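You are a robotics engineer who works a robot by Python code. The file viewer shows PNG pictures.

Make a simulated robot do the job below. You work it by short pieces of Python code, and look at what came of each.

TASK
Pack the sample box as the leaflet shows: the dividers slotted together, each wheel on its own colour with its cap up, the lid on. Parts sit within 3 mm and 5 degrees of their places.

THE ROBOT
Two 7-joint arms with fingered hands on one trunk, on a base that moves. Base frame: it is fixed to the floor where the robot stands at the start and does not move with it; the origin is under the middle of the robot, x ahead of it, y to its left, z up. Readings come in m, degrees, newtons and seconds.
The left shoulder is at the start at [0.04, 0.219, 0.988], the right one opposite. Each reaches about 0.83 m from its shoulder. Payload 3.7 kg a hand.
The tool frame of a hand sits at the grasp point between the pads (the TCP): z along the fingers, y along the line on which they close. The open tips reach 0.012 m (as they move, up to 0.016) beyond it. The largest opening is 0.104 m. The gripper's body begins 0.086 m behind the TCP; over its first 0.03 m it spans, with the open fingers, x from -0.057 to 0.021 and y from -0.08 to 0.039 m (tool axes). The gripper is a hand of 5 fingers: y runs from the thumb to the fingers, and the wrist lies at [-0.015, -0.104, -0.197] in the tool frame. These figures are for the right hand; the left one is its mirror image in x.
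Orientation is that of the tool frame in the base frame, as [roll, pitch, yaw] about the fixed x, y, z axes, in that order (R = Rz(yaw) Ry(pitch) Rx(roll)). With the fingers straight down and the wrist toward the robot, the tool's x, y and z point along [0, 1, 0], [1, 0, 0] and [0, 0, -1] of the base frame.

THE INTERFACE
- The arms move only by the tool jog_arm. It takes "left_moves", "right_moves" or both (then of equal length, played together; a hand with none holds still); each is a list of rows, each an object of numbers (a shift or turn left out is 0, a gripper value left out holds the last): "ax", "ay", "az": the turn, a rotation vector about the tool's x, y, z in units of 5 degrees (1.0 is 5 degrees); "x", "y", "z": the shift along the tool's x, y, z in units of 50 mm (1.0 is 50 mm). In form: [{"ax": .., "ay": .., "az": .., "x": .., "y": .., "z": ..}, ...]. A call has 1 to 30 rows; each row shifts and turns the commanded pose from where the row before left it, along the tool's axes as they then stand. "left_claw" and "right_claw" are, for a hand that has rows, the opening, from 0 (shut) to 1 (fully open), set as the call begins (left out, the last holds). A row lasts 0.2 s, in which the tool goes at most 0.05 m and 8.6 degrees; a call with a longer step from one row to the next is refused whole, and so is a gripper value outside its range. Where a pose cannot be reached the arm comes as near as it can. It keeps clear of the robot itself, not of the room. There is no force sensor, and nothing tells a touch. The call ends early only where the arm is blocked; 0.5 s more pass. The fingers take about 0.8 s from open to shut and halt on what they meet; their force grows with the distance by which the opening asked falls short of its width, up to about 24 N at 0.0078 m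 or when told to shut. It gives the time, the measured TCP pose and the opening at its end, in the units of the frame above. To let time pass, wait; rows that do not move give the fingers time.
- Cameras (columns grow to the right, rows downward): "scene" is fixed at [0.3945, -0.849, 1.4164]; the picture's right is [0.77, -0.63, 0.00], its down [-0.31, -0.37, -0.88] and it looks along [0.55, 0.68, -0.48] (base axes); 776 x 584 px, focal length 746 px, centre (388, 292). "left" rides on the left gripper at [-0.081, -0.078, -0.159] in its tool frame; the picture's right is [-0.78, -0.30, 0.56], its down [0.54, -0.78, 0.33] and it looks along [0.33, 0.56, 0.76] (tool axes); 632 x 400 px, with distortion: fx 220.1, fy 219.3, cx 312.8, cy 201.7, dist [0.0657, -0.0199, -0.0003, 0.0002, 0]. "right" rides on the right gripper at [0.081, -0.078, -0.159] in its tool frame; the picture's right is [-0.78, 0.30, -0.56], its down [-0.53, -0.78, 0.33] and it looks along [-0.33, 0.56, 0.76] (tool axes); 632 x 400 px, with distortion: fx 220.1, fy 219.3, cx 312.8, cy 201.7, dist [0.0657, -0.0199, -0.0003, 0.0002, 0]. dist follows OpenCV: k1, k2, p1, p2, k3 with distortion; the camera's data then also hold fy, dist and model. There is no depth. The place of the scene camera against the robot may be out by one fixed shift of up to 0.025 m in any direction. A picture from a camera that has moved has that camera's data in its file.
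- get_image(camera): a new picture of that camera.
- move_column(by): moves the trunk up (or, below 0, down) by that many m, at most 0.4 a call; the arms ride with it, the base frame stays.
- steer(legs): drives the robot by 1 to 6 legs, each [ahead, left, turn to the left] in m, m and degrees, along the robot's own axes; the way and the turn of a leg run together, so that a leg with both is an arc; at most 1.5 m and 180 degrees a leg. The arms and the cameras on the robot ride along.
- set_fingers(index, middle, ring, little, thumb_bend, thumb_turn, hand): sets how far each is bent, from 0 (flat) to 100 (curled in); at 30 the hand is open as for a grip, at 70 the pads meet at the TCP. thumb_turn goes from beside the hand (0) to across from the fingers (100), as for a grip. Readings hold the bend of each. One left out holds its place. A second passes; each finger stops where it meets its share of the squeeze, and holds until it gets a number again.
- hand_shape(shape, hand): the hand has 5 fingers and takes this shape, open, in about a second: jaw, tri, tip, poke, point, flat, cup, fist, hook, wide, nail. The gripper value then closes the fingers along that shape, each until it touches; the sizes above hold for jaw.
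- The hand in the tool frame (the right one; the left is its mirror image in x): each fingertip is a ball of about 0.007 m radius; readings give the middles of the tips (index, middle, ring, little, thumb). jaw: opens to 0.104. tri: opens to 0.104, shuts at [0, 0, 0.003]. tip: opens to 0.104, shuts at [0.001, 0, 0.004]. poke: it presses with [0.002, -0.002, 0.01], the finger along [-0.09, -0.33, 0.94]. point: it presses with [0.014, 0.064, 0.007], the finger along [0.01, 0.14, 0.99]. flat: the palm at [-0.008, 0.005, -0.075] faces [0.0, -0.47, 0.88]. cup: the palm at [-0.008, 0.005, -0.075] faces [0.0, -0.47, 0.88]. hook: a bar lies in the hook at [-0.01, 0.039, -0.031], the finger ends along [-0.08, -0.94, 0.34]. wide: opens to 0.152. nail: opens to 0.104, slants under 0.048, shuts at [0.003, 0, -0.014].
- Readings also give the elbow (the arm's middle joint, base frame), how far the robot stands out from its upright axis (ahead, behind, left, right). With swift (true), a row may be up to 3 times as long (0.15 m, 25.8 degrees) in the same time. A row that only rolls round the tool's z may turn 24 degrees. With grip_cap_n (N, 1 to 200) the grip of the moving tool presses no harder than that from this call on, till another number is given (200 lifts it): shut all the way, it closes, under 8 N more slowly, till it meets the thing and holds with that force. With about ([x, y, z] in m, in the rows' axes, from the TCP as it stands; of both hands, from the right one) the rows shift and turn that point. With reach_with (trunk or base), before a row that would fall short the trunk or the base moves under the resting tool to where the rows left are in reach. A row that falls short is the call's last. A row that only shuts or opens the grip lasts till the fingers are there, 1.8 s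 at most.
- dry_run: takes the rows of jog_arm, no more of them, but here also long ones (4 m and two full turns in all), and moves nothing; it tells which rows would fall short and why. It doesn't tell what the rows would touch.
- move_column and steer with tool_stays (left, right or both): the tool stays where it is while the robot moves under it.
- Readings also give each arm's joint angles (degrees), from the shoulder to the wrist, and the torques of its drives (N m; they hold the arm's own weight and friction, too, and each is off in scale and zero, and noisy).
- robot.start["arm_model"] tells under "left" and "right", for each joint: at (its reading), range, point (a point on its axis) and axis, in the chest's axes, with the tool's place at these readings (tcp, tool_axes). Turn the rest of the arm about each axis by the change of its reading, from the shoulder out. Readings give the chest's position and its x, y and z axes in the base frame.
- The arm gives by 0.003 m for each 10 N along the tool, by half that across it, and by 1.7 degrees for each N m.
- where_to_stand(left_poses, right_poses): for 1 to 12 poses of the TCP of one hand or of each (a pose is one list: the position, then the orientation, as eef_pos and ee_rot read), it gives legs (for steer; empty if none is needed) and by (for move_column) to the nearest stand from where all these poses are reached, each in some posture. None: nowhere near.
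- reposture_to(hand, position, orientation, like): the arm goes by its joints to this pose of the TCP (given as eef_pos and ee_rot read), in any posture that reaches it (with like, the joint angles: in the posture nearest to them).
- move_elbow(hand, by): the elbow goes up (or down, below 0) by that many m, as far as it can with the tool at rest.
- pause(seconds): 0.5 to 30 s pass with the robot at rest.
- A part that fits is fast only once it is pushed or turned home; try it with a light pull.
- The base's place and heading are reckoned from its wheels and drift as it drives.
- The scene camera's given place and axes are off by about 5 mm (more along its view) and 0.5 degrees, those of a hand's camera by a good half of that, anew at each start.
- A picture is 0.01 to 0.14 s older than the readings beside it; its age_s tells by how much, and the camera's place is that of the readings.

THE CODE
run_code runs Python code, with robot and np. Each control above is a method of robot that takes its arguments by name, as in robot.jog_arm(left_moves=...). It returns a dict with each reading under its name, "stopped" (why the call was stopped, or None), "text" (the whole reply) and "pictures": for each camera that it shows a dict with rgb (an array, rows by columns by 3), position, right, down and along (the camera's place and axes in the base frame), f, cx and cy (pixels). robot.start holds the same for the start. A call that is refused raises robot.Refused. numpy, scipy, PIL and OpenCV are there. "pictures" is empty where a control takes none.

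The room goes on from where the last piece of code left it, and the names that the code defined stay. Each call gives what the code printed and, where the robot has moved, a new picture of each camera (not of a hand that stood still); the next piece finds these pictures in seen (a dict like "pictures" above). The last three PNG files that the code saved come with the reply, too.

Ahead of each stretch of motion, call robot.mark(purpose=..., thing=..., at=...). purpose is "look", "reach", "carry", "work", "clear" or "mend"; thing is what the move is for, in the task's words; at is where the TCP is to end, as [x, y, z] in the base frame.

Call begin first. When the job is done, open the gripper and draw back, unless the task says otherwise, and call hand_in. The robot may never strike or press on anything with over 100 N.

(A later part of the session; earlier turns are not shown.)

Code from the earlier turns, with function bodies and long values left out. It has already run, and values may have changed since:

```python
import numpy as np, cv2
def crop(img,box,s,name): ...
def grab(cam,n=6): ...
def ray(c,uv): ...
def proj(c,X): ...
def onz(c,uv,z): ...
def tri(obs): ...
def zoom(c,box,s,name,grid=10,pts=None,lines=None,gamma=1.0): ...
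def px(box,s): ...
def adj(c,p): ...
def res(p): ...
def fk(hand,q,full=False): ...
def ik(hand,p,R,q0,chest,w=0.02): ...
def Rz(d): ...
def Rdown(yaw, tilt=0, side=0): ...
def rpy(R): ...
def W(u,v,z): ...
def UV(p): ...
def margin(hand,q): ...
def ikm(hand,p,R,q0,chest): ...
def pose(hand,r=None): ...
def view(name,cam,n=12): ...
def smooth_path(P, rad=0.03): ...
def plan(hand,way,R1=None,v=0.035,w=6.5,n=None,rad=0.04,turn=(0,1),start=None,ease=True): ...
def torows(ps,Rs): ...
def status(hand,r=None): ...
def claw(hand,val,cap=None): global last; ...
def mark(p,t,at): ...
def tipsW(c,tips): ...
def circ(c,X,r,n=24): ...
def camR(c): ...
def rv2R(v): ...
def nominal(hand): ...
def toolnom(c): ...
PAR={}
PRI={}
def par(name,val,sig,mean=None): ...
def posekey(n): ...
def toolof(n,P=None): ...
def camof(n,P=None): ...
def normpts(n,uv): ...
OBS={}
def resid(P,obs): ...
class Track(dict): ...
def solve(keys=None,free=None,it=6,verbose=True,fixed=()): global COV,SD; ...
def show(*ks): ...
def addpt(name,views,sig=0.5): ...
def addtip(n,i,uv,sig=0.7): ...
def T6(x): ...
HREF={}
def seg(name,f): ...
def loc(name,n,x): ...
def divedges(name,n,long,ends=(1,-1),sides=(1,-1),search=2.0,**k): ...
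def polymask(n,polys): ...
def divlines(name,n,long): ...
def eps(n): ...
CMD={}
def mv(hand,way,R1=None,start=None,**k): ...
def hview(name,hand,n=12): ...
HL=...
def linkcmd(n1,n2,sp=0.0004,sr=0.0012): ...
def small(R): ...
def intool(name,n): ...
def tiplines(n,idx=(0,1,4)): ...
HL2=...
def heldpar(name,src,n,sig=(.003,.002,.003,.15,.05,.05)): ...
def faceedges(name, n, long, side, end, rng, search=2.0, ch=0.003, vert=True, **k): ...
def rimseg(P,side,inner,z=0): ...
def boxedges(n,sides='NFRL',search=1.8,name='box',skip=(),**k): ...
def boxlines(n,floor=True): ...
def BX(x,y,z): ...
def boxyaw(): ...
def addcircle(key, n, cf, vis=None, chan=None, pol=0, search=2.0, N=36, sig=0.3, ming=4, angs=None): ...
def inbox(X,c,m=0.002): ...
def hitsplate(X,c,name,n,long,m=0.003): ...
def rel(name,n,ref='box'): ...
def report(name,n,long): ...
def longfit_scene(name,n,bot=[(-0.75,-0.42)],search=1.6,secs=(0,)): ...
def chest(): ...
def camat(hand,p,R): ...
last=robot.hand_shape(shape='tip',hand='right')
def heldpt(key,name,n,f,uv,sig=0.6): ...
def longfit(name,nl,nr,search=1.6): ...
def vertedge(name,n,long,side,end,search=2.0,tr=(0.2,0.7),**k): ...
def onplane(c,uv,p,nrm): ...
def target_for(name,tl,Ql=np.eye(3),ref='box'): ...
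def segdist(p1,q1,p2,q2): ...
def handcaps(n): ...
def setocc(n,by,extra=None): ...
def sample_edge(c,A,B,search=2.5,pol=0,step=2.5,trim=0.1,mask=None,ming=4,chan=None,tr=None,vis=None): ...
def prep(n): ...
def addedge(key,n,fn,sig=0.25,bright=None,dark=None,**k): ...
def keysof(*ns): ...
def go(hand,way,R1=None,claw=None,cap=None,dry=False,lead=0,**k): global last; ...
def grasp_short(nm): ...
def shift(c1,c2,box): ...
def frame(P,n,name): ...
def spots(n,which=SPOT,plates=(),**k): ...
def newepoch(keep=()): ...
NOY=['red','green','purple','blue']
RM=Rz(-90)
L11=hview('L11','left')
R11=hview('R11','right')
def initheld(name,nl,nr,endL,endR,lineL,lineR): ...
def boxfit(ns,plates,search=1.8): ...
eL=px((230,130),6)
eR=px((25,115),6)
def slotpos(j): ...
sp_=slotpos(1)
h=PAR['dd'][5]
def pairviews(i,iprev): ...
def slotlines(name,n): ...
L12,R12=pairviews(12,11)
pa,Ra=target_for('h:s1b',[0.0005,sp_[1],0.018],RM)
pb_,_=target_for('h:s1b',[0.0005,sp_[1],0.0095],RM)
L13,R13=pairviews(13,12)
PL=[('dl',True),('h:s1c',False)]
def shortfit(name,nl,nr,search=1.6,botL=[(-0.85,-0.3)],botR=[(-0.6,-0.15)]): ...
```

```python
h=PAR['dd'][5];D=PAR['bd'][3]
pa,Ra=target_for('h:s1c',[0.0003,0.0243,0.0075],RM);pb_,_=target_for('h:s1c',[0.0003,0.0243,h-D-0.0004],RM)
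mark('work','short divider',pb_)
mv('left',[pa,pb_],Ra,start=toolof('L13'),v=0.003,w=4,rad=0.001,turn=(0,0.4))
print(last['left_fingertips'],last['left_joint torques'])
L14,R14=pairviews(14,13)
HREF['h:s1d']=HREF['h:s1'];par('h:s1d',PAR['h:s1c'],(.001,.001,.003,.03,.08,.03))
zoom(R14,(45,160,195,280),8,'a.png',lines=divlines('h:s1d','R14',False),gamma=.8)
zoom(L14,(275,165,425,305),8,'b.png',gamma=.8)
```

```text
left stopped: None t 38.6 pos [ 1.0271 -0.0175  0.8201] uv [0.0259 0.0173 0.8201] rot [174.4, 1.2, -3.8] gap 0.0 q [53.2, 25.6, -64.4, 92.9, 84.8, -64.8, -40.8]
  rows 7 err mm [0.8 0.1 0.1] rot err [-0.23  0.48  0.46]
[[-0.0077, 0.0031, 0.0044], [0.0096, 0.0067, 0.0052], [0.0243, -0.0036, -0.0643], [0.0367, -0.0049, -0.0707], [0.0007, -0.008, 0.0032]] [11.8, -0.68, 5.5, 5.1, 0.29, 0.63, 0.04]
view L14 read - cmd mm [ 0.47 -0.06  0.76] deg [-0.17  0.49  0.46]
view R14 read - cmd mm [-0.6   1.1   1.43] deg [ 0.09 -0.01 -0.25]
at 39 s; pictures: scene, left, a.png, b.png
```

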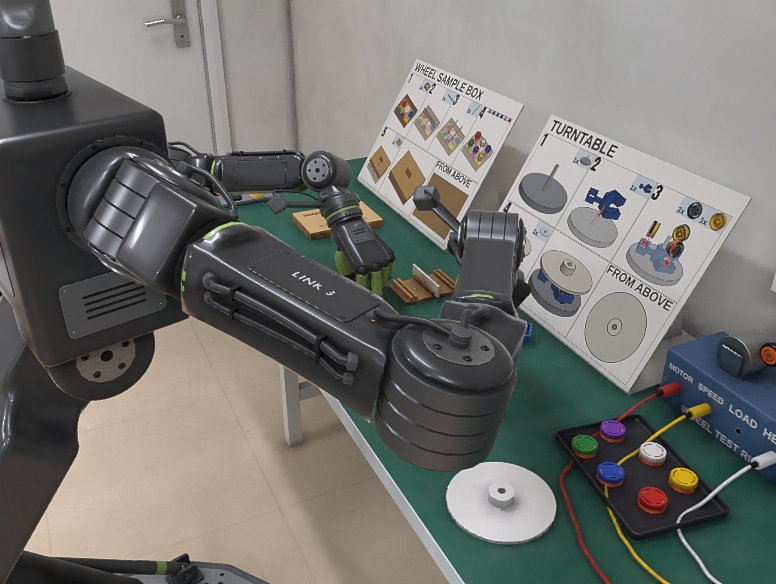

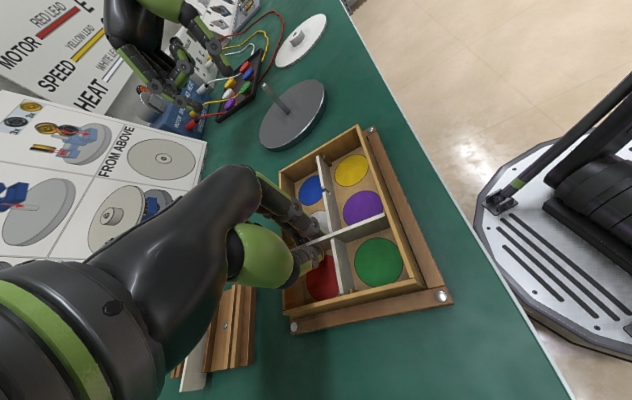

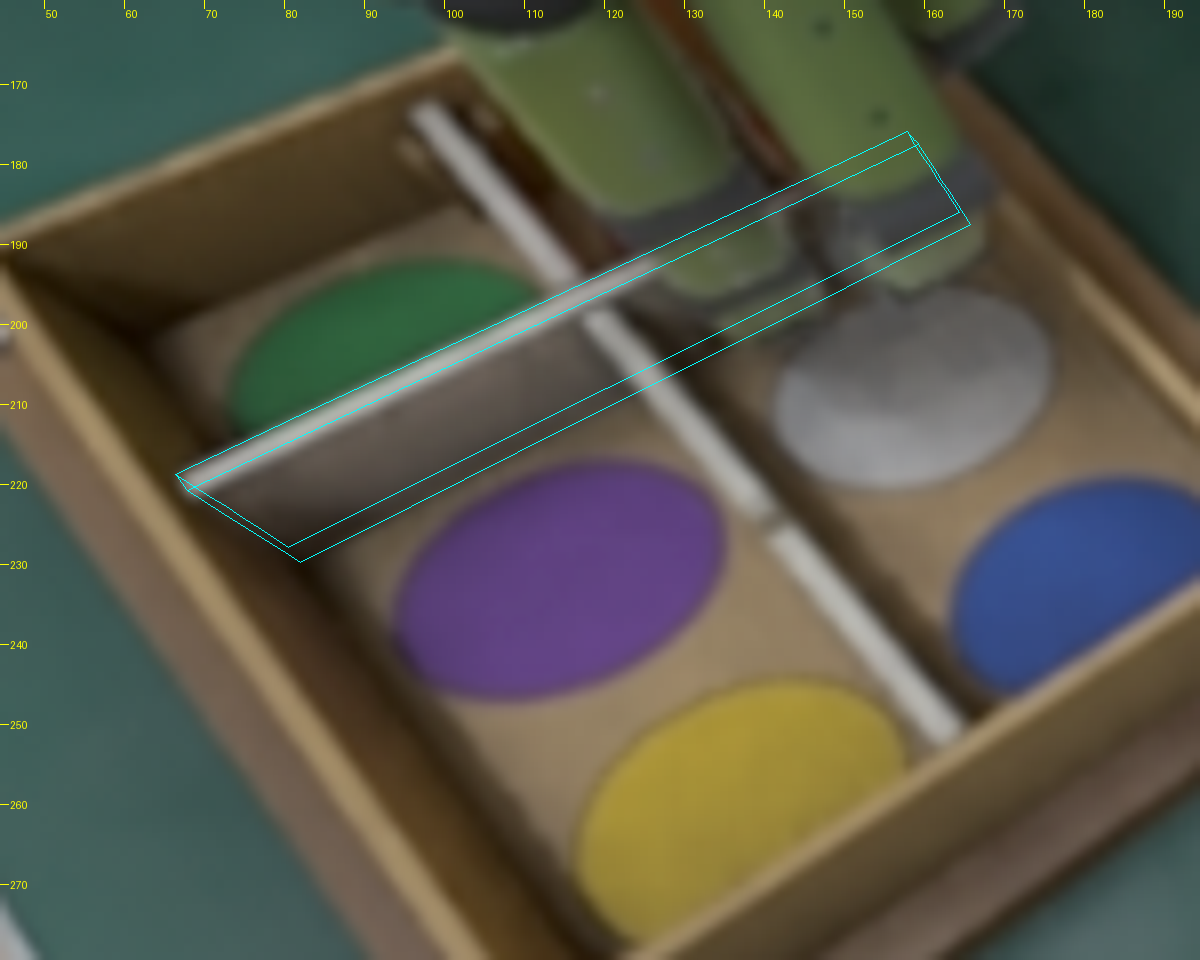

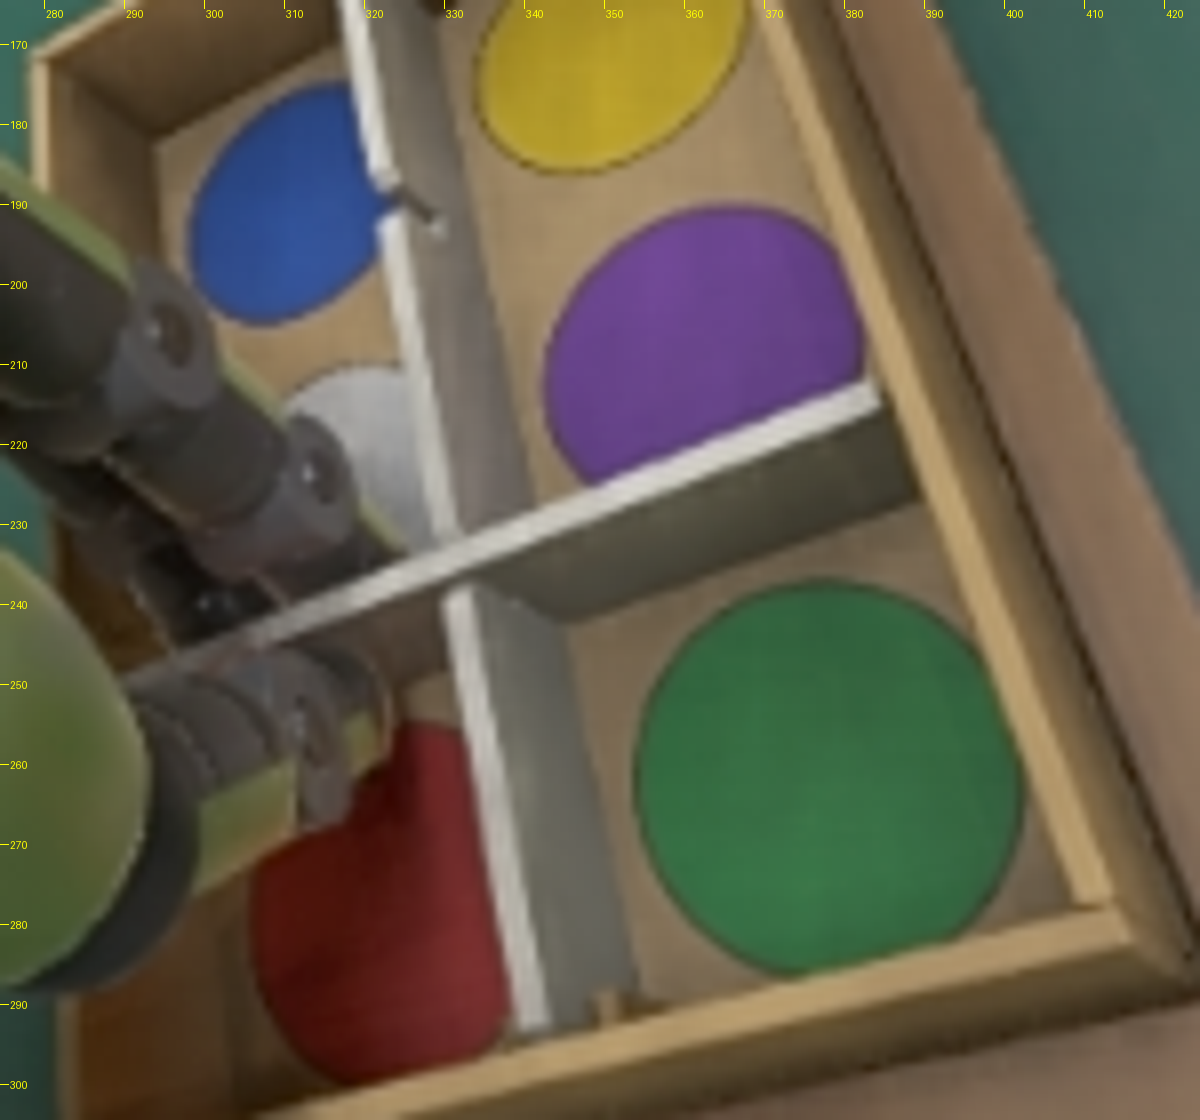

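```python
PL=[('dl',True),('h:s1d',False)]
for rep in range(3):
    boxfit(['L14','R14'],PL,2.0 if rep==0 else 1.6)
    if rep>0: shortfit('h:s1d','L14','R14',search=1.8,botR=[])
    rr=solve(keysof('L14','R14'),free=['h:s1d','v_L14','v_R14'],verbose=rep==2);report('h:s1d','L14',False)
show('h:s1c','h:s1d')
zoom(L14,(295,185,415,285),10,'b.png',lines=divlines('h:s1d','L14',False)+divlines('dl','L14',True),pts=eps('L14'),gamma=.8)
zoom(L14,(130,0,290,150),8,'a.png',gamma=.6)
```

```text
top mid [ 0.22 24.26 -3.27] euler [ -0.53  -0.12 -89.8 ] bottom ends [-45.62  24.06 -24.51] [ 45.65  24.37 -25.36]
top mid [ 0.22 24.19 -3.46] euler [ -0.06  -0.05 -89.81] bottom ends [-45.43  24.02 -25.08] [ 45.84  24.32 -25.18]
rms px {'L14': 0.24, 'R14': 0.37}
top mid [ 0.21 24.18 -3.47] euler [ -0.07  -0.06 -89.82] bottom ends [-45.45  24.02 -25.08] [ 45.81  24.3  -25.19]
h:s1c [-23.43  -4.85  -5.66 -22.81  -4.85 131.41] +- 
h:s1d [-23.43  -4.79  -5.44 -22.81   3.13 132.76] +- [0.14 0.13 0.25 7.9  8.52 4.67]
at 39 s; pictures: b.png, a.png
```

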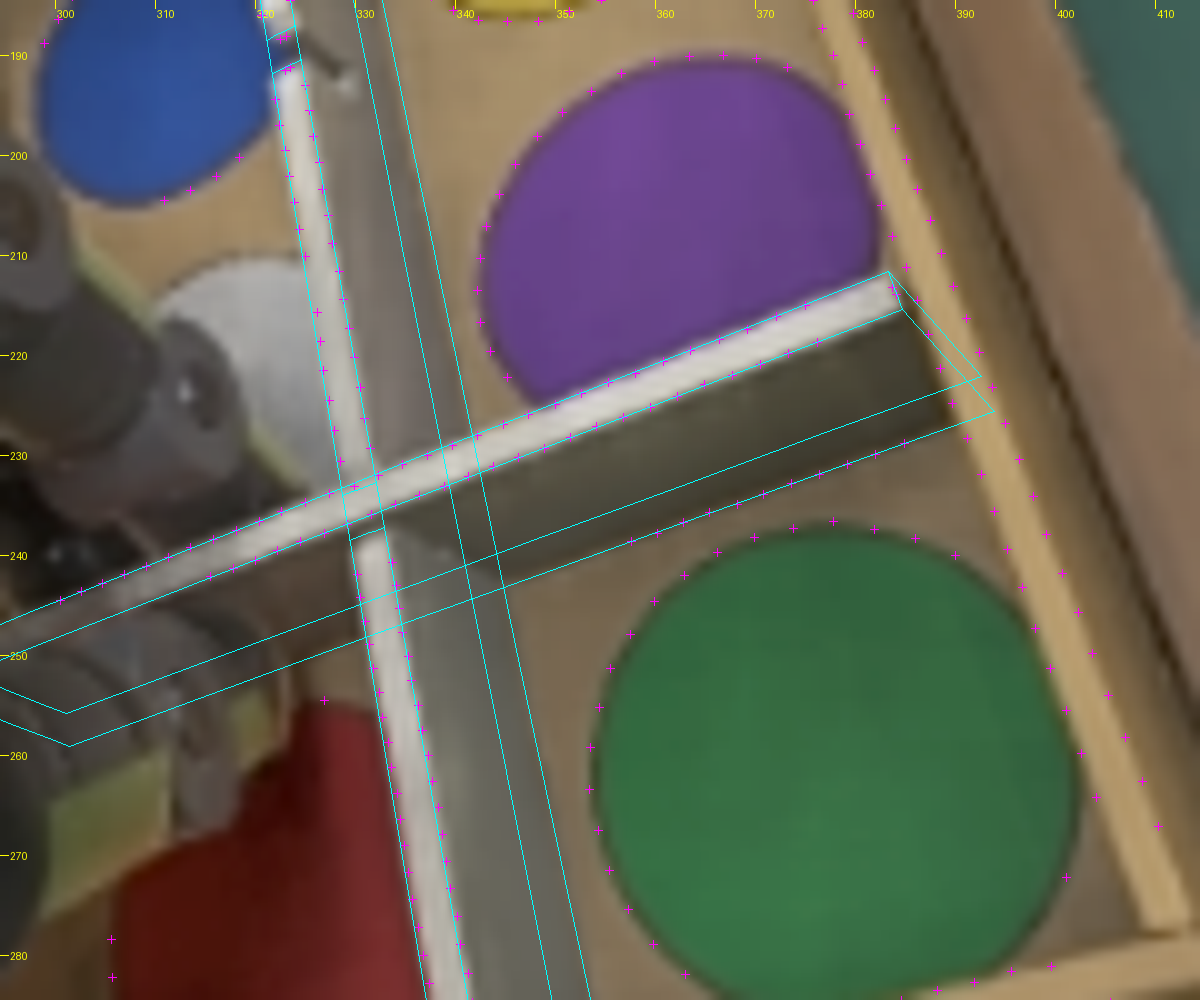

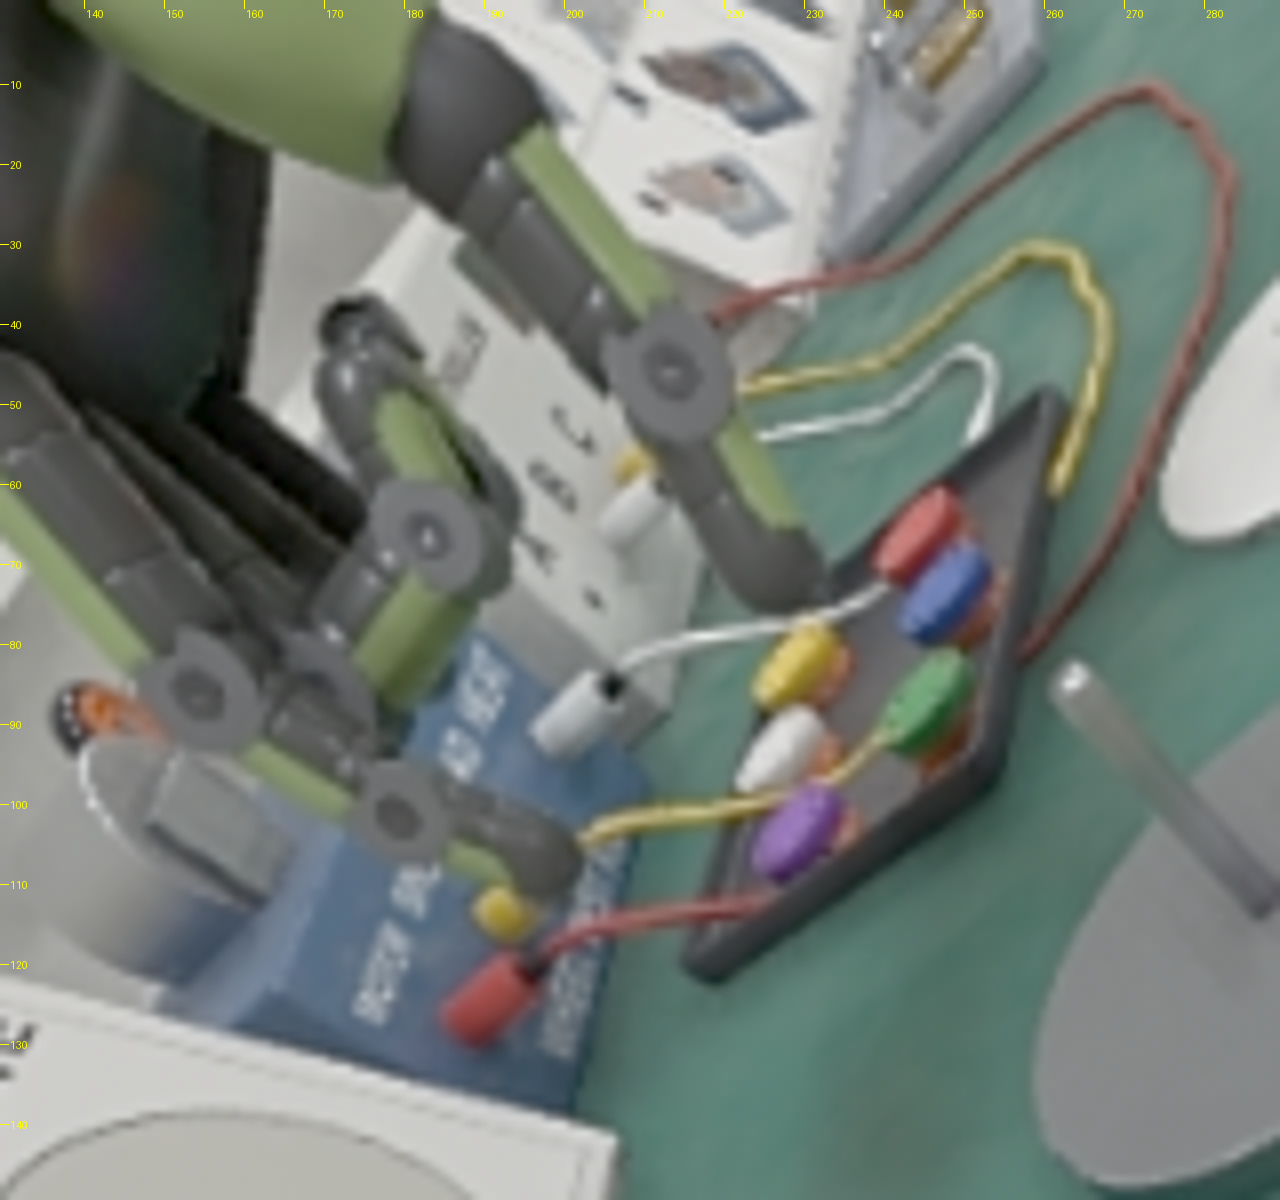

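```python
pg,Rg=grasp_short('d2');print(UV(pg),rpy(Rg))
p0=toolof('L14')[0]
mark('clear','short divider',p0+[0,0,0.04])
claw('left',0.16)
mark('reach','second short divider',pg)
mv('left',[p0+[0,0,0.052],pg+[0,0,0.046],pg+[0,0,0.0005]],Rg,start=toolof('L14'),v=0.028,w=7.5,rad=0.025,turn=(0.1,0.85))
L15,R15=pairviews(15,14);polymask('L15',[HL])
zoom(L15,(260,170,420,330),7,'a.png',lines=divlines('d2','L15',False)+tiplines('L15'),gamma=.8)
zoom(R15,(25,135,225,315),6,'b.png',gamma=.8)
```

```text
[0.1658 0.0829 0.8267] [np.float64(172.88), np.float64(0.141), np.float64(79.106)]
left stopped: None t 39.9 pos [ 1.0275 -0.0181  0.8203] uv [0.0264 0.0168 0.8203] rot [174.5, 1.4, -3.8] gap 0.0175 q [53.1, 25.6, -64.4, 92.8, 84.8, -64.8, -40.8]
  tips [[-0.0079, 0.0161, 0.0043], [0.0086, 0.0148, 0.0033], [0.0253, -0.0081, -0.0571], [0.0356, -0.0079, -0.0632], [-0.0002, -0.0176, 0.0024]] [63.0, 64.0, 96.0, 97.0, 63.0, 100.0]
left stopped: None t 44.0 pos [1.1785 0.0144 0.8262] uv [0.1662 0.0824 0.8262] rot [172.6, 0.4, 79.0] gap 0.017 q [51.1, 16.2, -60.8, 88.6, 19.0, -71.3, 49.1]
  rows 18 err mm [ 0.4 -0.5 -1. ] rot err [-0.25 -0.29 -0.1 ]
view L15 read - cmd mm [ 0.69 -0.77 -0.65] deg [-0.18 -0.3  -0.06]
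view R15 read - cmd mm [-0.53  1.02  1.22] deg [ 0.06  0.08 -0.21]
at 44 s; pictures: scene, left, a.png, b.png
```

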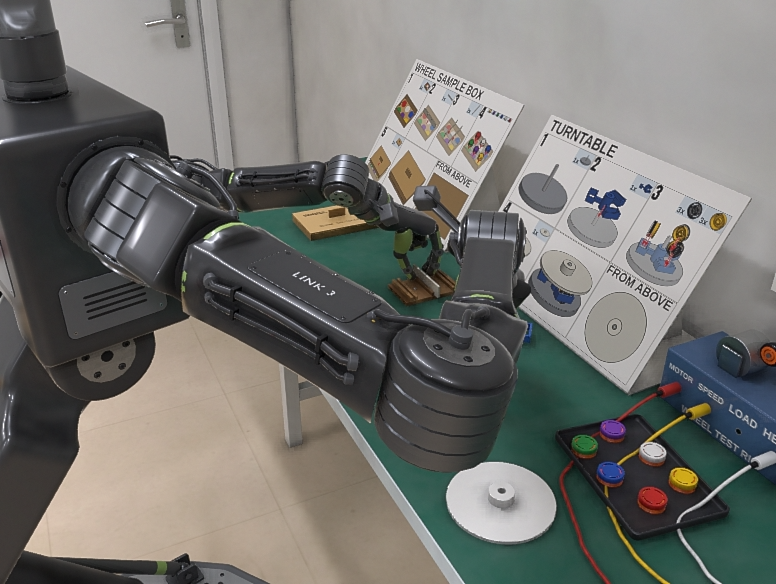

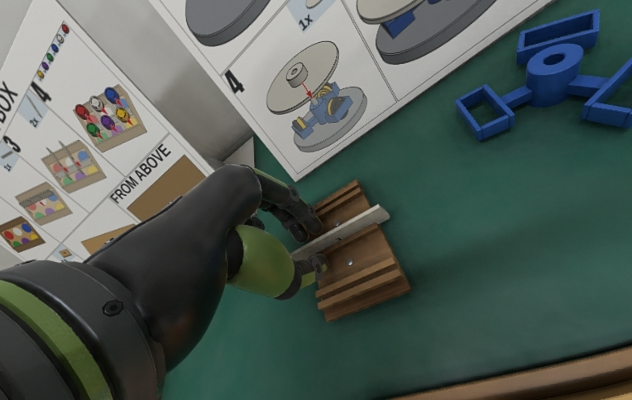

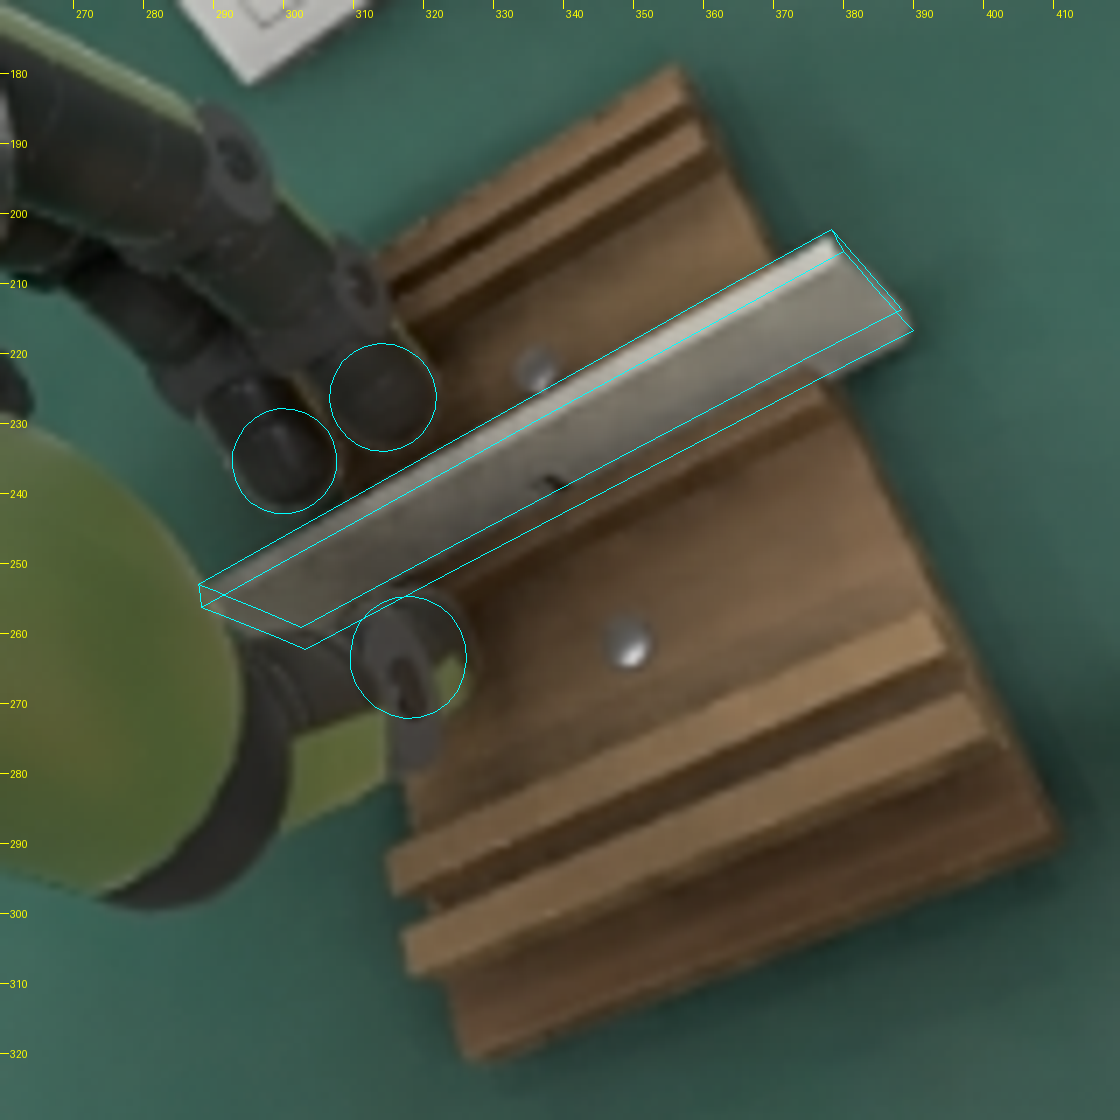

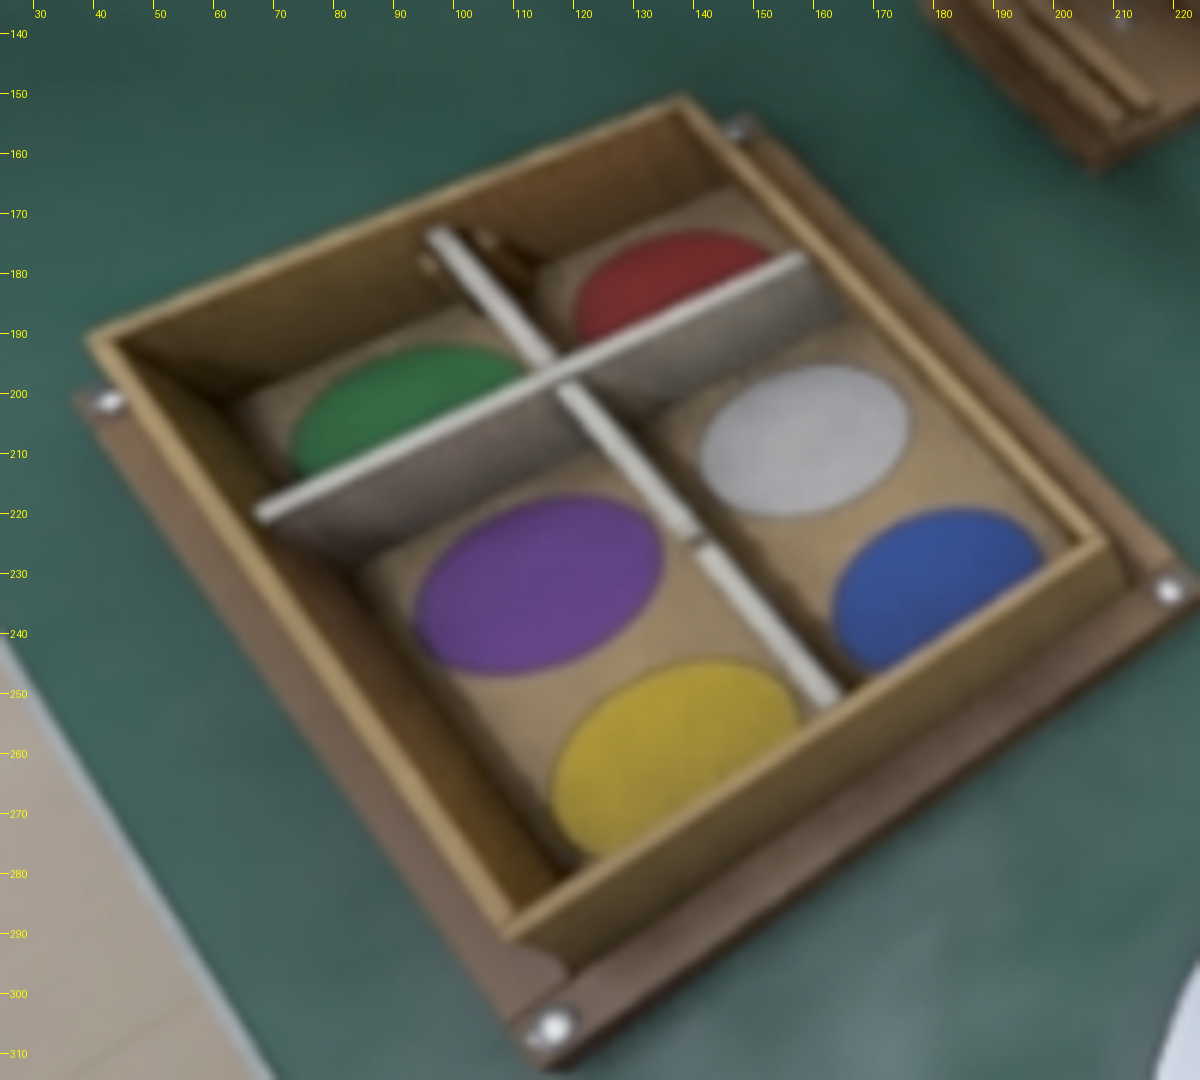

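```python
mark('reach','second short divider',CMD['left'][0])
claw('left',0.0,cap=12)
L16=hview('L16','left');polymask('L16',[HL2]);linkcmd('L15','L16',0.001,0.001)
def loosen():
    for nm,sg in(('box',[.001,.001,.0001,.0005,.0005,.012]),('dl',[.001,.001,.0003,.002,.01,.012]),('s1',[.001,.001,.0003,.002,.01,.03]),('s2',[.001,.001,.0003,.002,.01,.03])):
        if nm in PAR: PRI[nm]=(PAR[nm].copy(),np.array(sg))
q_,Q_=frame(PAR,'L14','h:s1d');par('s1',list(q_)+[0,0,PAR['box'][5]-np.pi/2],1e-3)
loosen();PL=[('dl',True),('s1',False)]
for rep in range(3):
    boxfit(['R15'],PL,2.0);divedges('s1','R15',False,ends=(),chan=(0,.3,.7));divedges('d2','L15',False)
    solve(keysof('R15','L15'),free=['box','dl','s1','v_L15'],verbose=rep==2)
print(UV(PAR['box'][:3]),np.degrees(PAR['box'][5]));report('dl','R15',True);report('s1','R15',False)
t_,Q=intool('d2','L15');print(t_*1000)
# expect the same swing in the pinch as last time
HREF['h:s2']=HREF['h:s1'];par('h:s2',PAR['h:s1b']*[1,1,1,1,1,1],(.002,.004,.003,.1,.08,.2));PAR['h:s2'][0]=t_[0]-0.001
pa,Ra=target_for('h:s2',[0,-0.024,0.0215+0.009],RM)
p0=toolof('L15')[0]
way=[p0+[0,0,0.05],pa+[0,0,0.02],pa]
mark('carry','second short divider',pa)
mv('left',way,Ra,start=toolof('L15'),v=0.028,w=7.5,rad=0.02,turn=(0.12,0.92))
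print(last['left_fingertips'])
L17,R17=pairviews(17,15)
zoom(R17,(45,135,225,305),7,'a.png',lines=divlines('h:s2','R17',False),gamma=.8)
zoom(L17,(260,160,450,340),6,'b.png',lines=divlines('h:s2','L17',False)+boxlines('L17',False),gamma=.8)
```

```text
left stopped: None t 45.5 pos [1.1783 0.0147 0.8263] uv [0.166  0.0827 0.8263] rot [172.6, 0.4, 79.0] gap 0.0 q [51.1, 16.3, -60.8, 88.6, 19.1, -71.3, 49.1]
  tips [[-0.009, 0.0042, 0.0037], [0.0088, 0.0048, 0.004], [0.0254, -0.0071, -0.0598], [0.036, -0.0067, -0.0666], [-0.0005, -0.0082, 0.0029]] [70.0, 70.0, 98.0, 99.0, 69.0, 100.0]
view L16 read - cmd mm [ 0.48 -0.55 -0.5 ] deg [-0.18 -0.29 -0.06]
rms px {'R15': 0.22, 'L15': 0.07}
[ 0.0011 -0.0059  0.8295] -13.384403033995806
top mid [-0.19  0.25 -5.07] euler [0.06 0.   0.07] bottom ends [ -0.1  -69.8  -26.82] [ -0.28  70.35 -26.66]
top mid [-0.11 24.18 -3.49] euler [  0.02   0.01 -89.97] bottom ends [-45.74  24.16 -25.18] [ 45.53  24.2  -25.14]
[-22.5589  -1.4722  -3.0029]
left stopped: None t 49.4 pos [ 1.0131 -0.0638  0.8541] uv [ 0.0227 -0.031   0.8541] rot [174.6, 2.3, -4.1] gap 0.0 q [56.7, 19.3, -65.2, 93.7, 82.4, -66.9, -32.0]
  rows 17 err mm [-2.2  0.9 -0.5] rot err [0.13 0.18 0.06]
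[[-0.0107, 0.0041, 0.0037], [0.0088, 0.0048, 0.004], [0.0247, -0.0047, -0.066], [0.0374, -0.0045, -0.0711], [-0.0005, -0.0082, 0.0029]]
view L17 read - cmd mm [-1.34  0.77  0.25] deg [0.13 0.13 0.07]
view R17 read - cmd mm [-0.48  1.15  1.3 ] deg [ 0.08  0.04 -0.22]
at 49 s; pictures: scene, left, a.png, b.png
```

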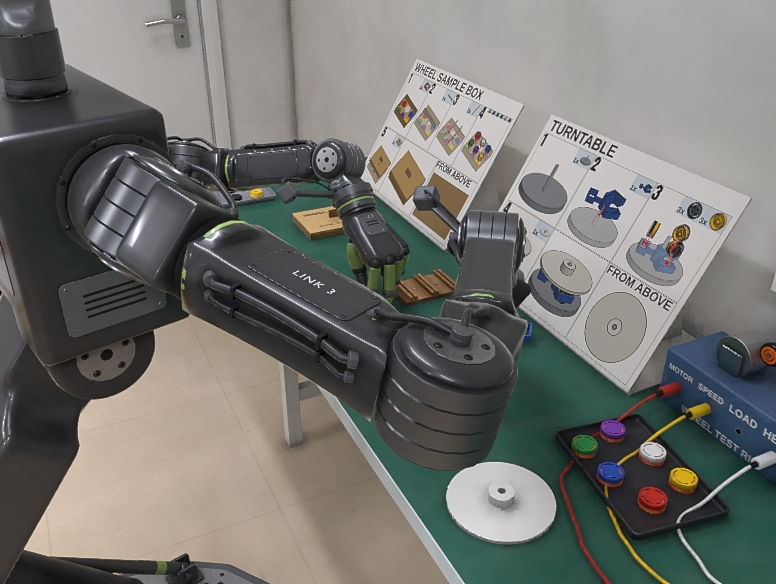

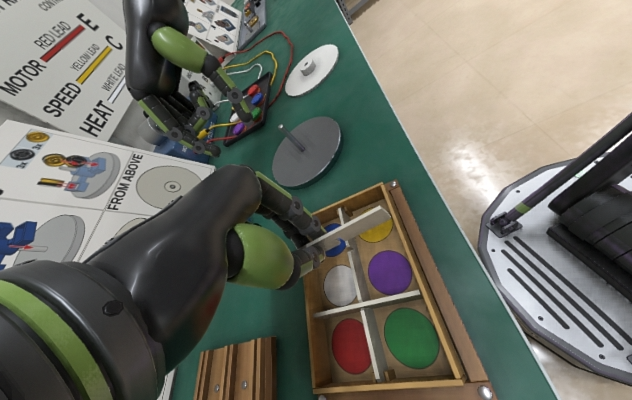

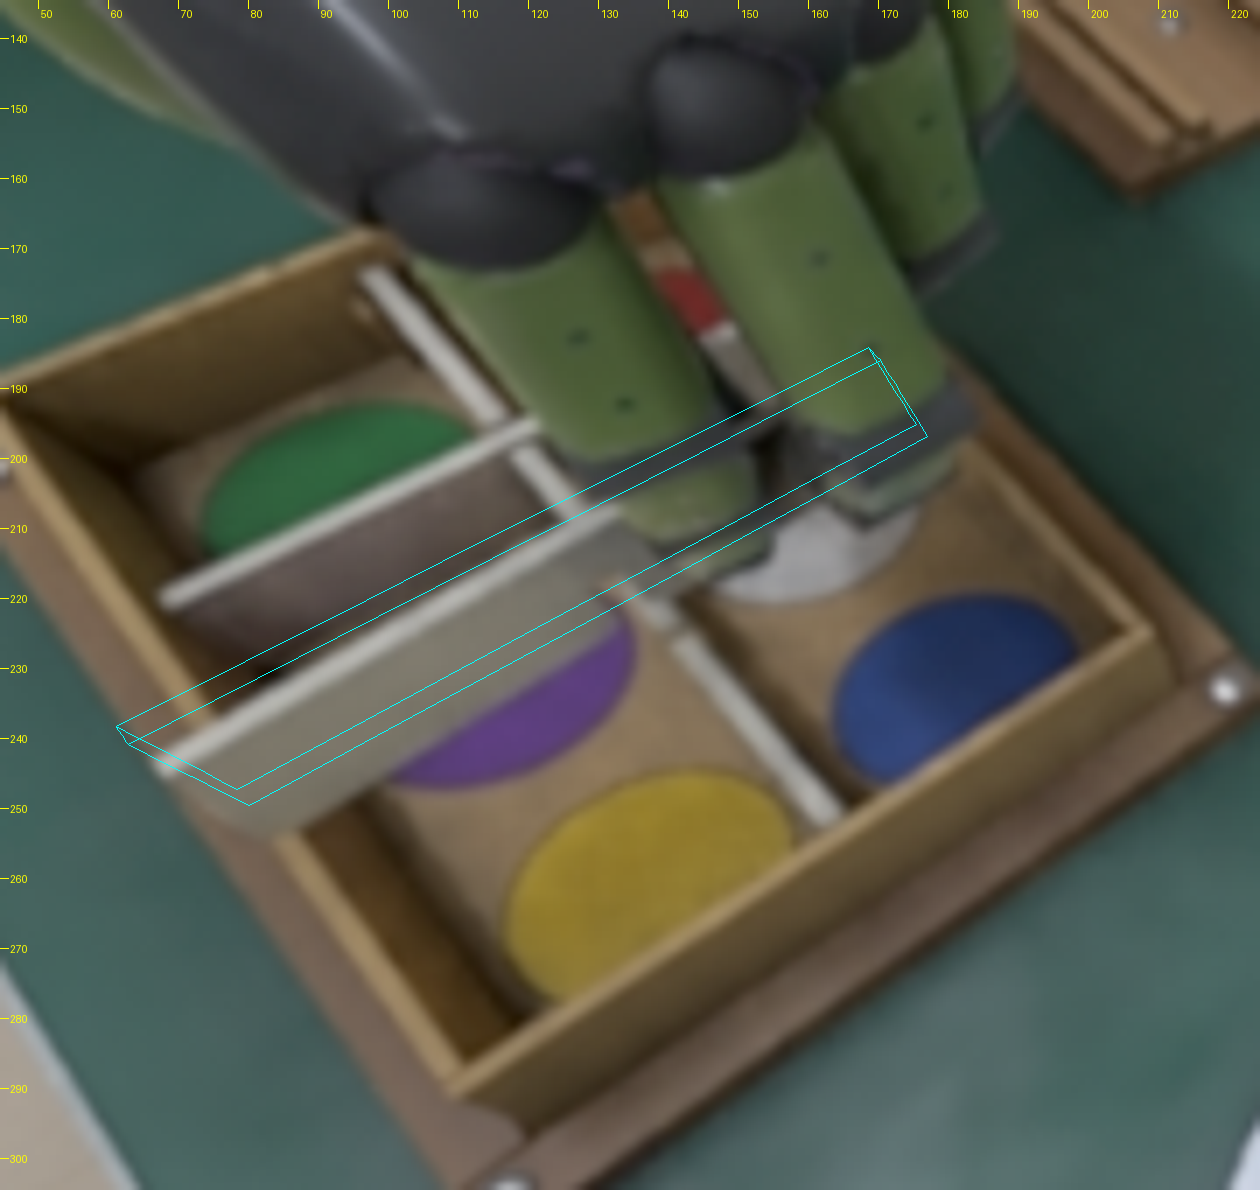

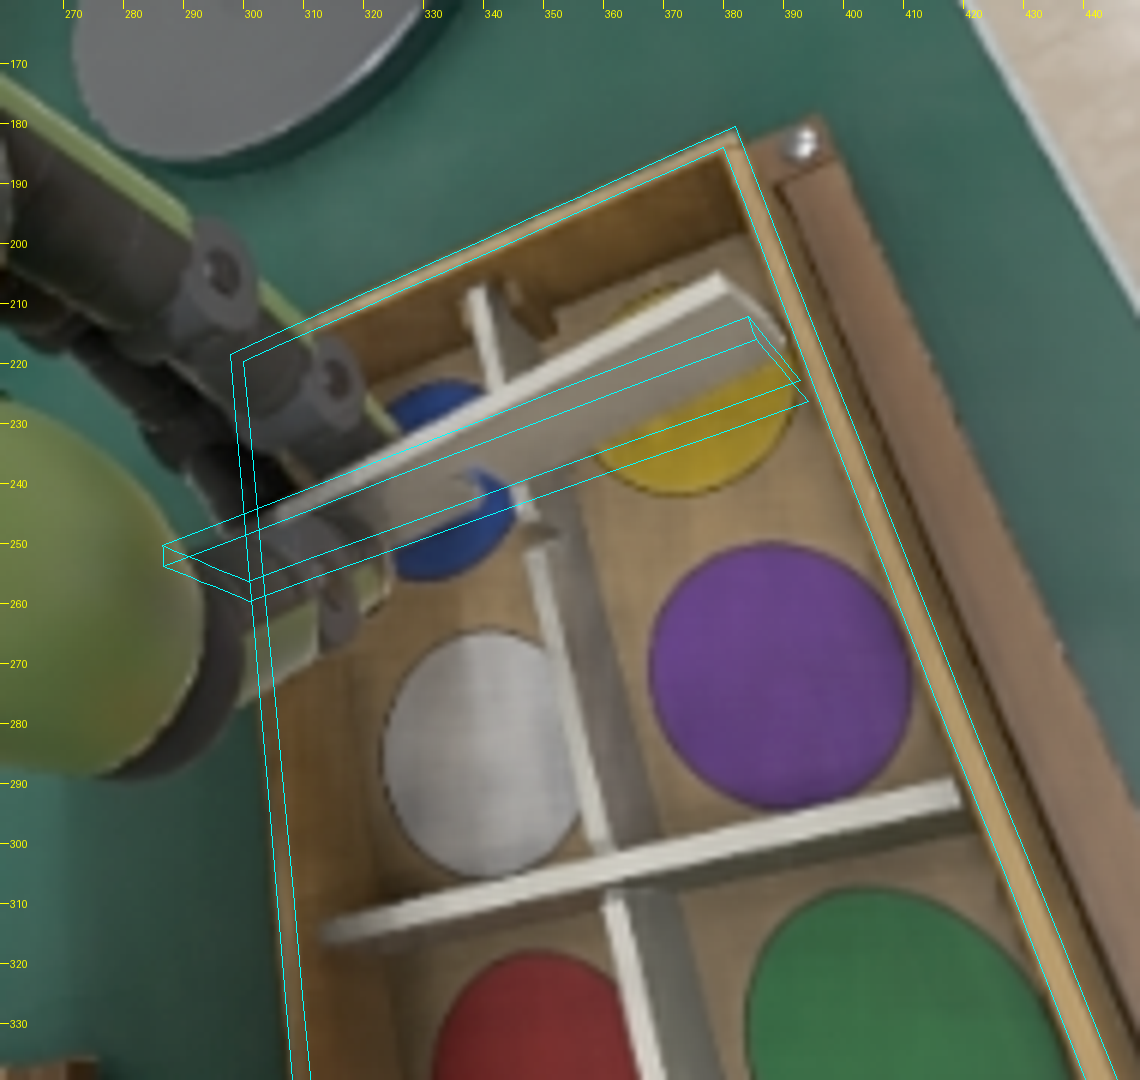

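```python
def shortfit(name,nl,nr,search=1.6,botL=[(-0.85,-0.25),(0.12,0.3)],botR=[(-0.8,-0.15)]):
    vis=lambda X,c:inbox(X,c,0.001) or (X-T6(PAR['box'])[0])[2]>0
    divedges(name,nl,False,ends=(-1,),search=search,vis=vis,chan=(0,.3,.7));divedges(name,nr,False,ends=(-1,),search=search,chan=(0,.3,.7),vis=vis)
    faceedges(name,nl,False,-1,-1,botL,chan='any',ming=10,search=search*.8,vis=vis)
    faceedges(name,nr,False,1,-1,botR,chan='any',ming=10,search=search*.8,vis=vis)
def s1fit(ns,held):
    for n in ns: divedges('s1',n,False,ends=(),chan=(0,.3,.7),vis=lambda X,c,n=n:inbox(X,c,0.001) and not hitsplate(X,c,held,n,False,0.002))
eL=px((260,160),6);eR=px((45,135),7)
args=('h:s2','L17','R17',eL(725,281),eR(162,769),eL(380,462),eR(600,521))
initheld(*args)
PL=[('dl',True),('s1',False),('h:s2',False)]
for rep in range(4):
    boxfit(['L17','R17'],PL,2.2 if rep==0 else 1.6);s1fit(['L17','R17'],'h:s2')
    if rep==1: initheld(*args)
    if rep>0: shortfit('h:s2','L17','R17')
    rr=solve(keysof('R15','L17','R17'),free=['box','dl','s1','h:s2','v_L17','v_R17'],verbose=rep==3);report('h:s2','L17',False)
report('dl','L17',True);report('s1','L17',False);show('h:s2')
zoom(R17,(55,190,175,280),10,'a.png',lines=divlines('h:s2','R17',False)+slotlines('h:s2','R17'),pts=eps('R17'),gamma=.8)
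zoom(L17,(295,185,415,285),10,'b.png',lines=divlines('h:s2','L17',False)+slotlines('h:s2','L17'),pts=eps('L17'),gamma=.8)
```

```text
top mid [ -0.81 -27.11  29.08] euler [ -2.33   0.32 -84.63] bottom ends [-47.1  -31.35   9.29] [ 43.69 -22.8    5.58]
top mid [ -0.83 -26.35  30.05] euler [ -2.16  -0.07 -84.15] bottom ends [-47.   -31.11  10.12] [ 43.73 -21.81   6.68]
top mid [ -0.8  -26.35  30.06] euler [ -2.16  -0.07 -84.15] bottom ends [-46.97 -31.1   10.13] [ 43.76 -21.81   6.69]
rms px {'R15': 0.23, 'L17': 0.18, 'R17': 0.19}
top mid [ -0.8  -26.35  30.06] euler [ -2.16  -0.07 -84.15] bottom ends [-46.97 -31.1   10.13] [ 43.76 -21.81   6.69]
top mid [-0.02  0.52 -4.75] euler [ 0.13 -0.12  0.  ] bottom ends [  0.03 -69.51 -26.58] [  0.02  70.64 -26.26]
top mid [-0.04 24.18 -3.48] euler [  0.04   0.03 -89.99] bottom ends [-45.66  24.18 -25.18] [ 45.61  24.2  -25.11]
h:s2 [-23.01  -2.76  -4.21 -24.05  -3.42  25.23] +- [0.14 0.11 0.2  5.67 7.19 3.83]
at 49 s; pictures: a.png, b.png
```

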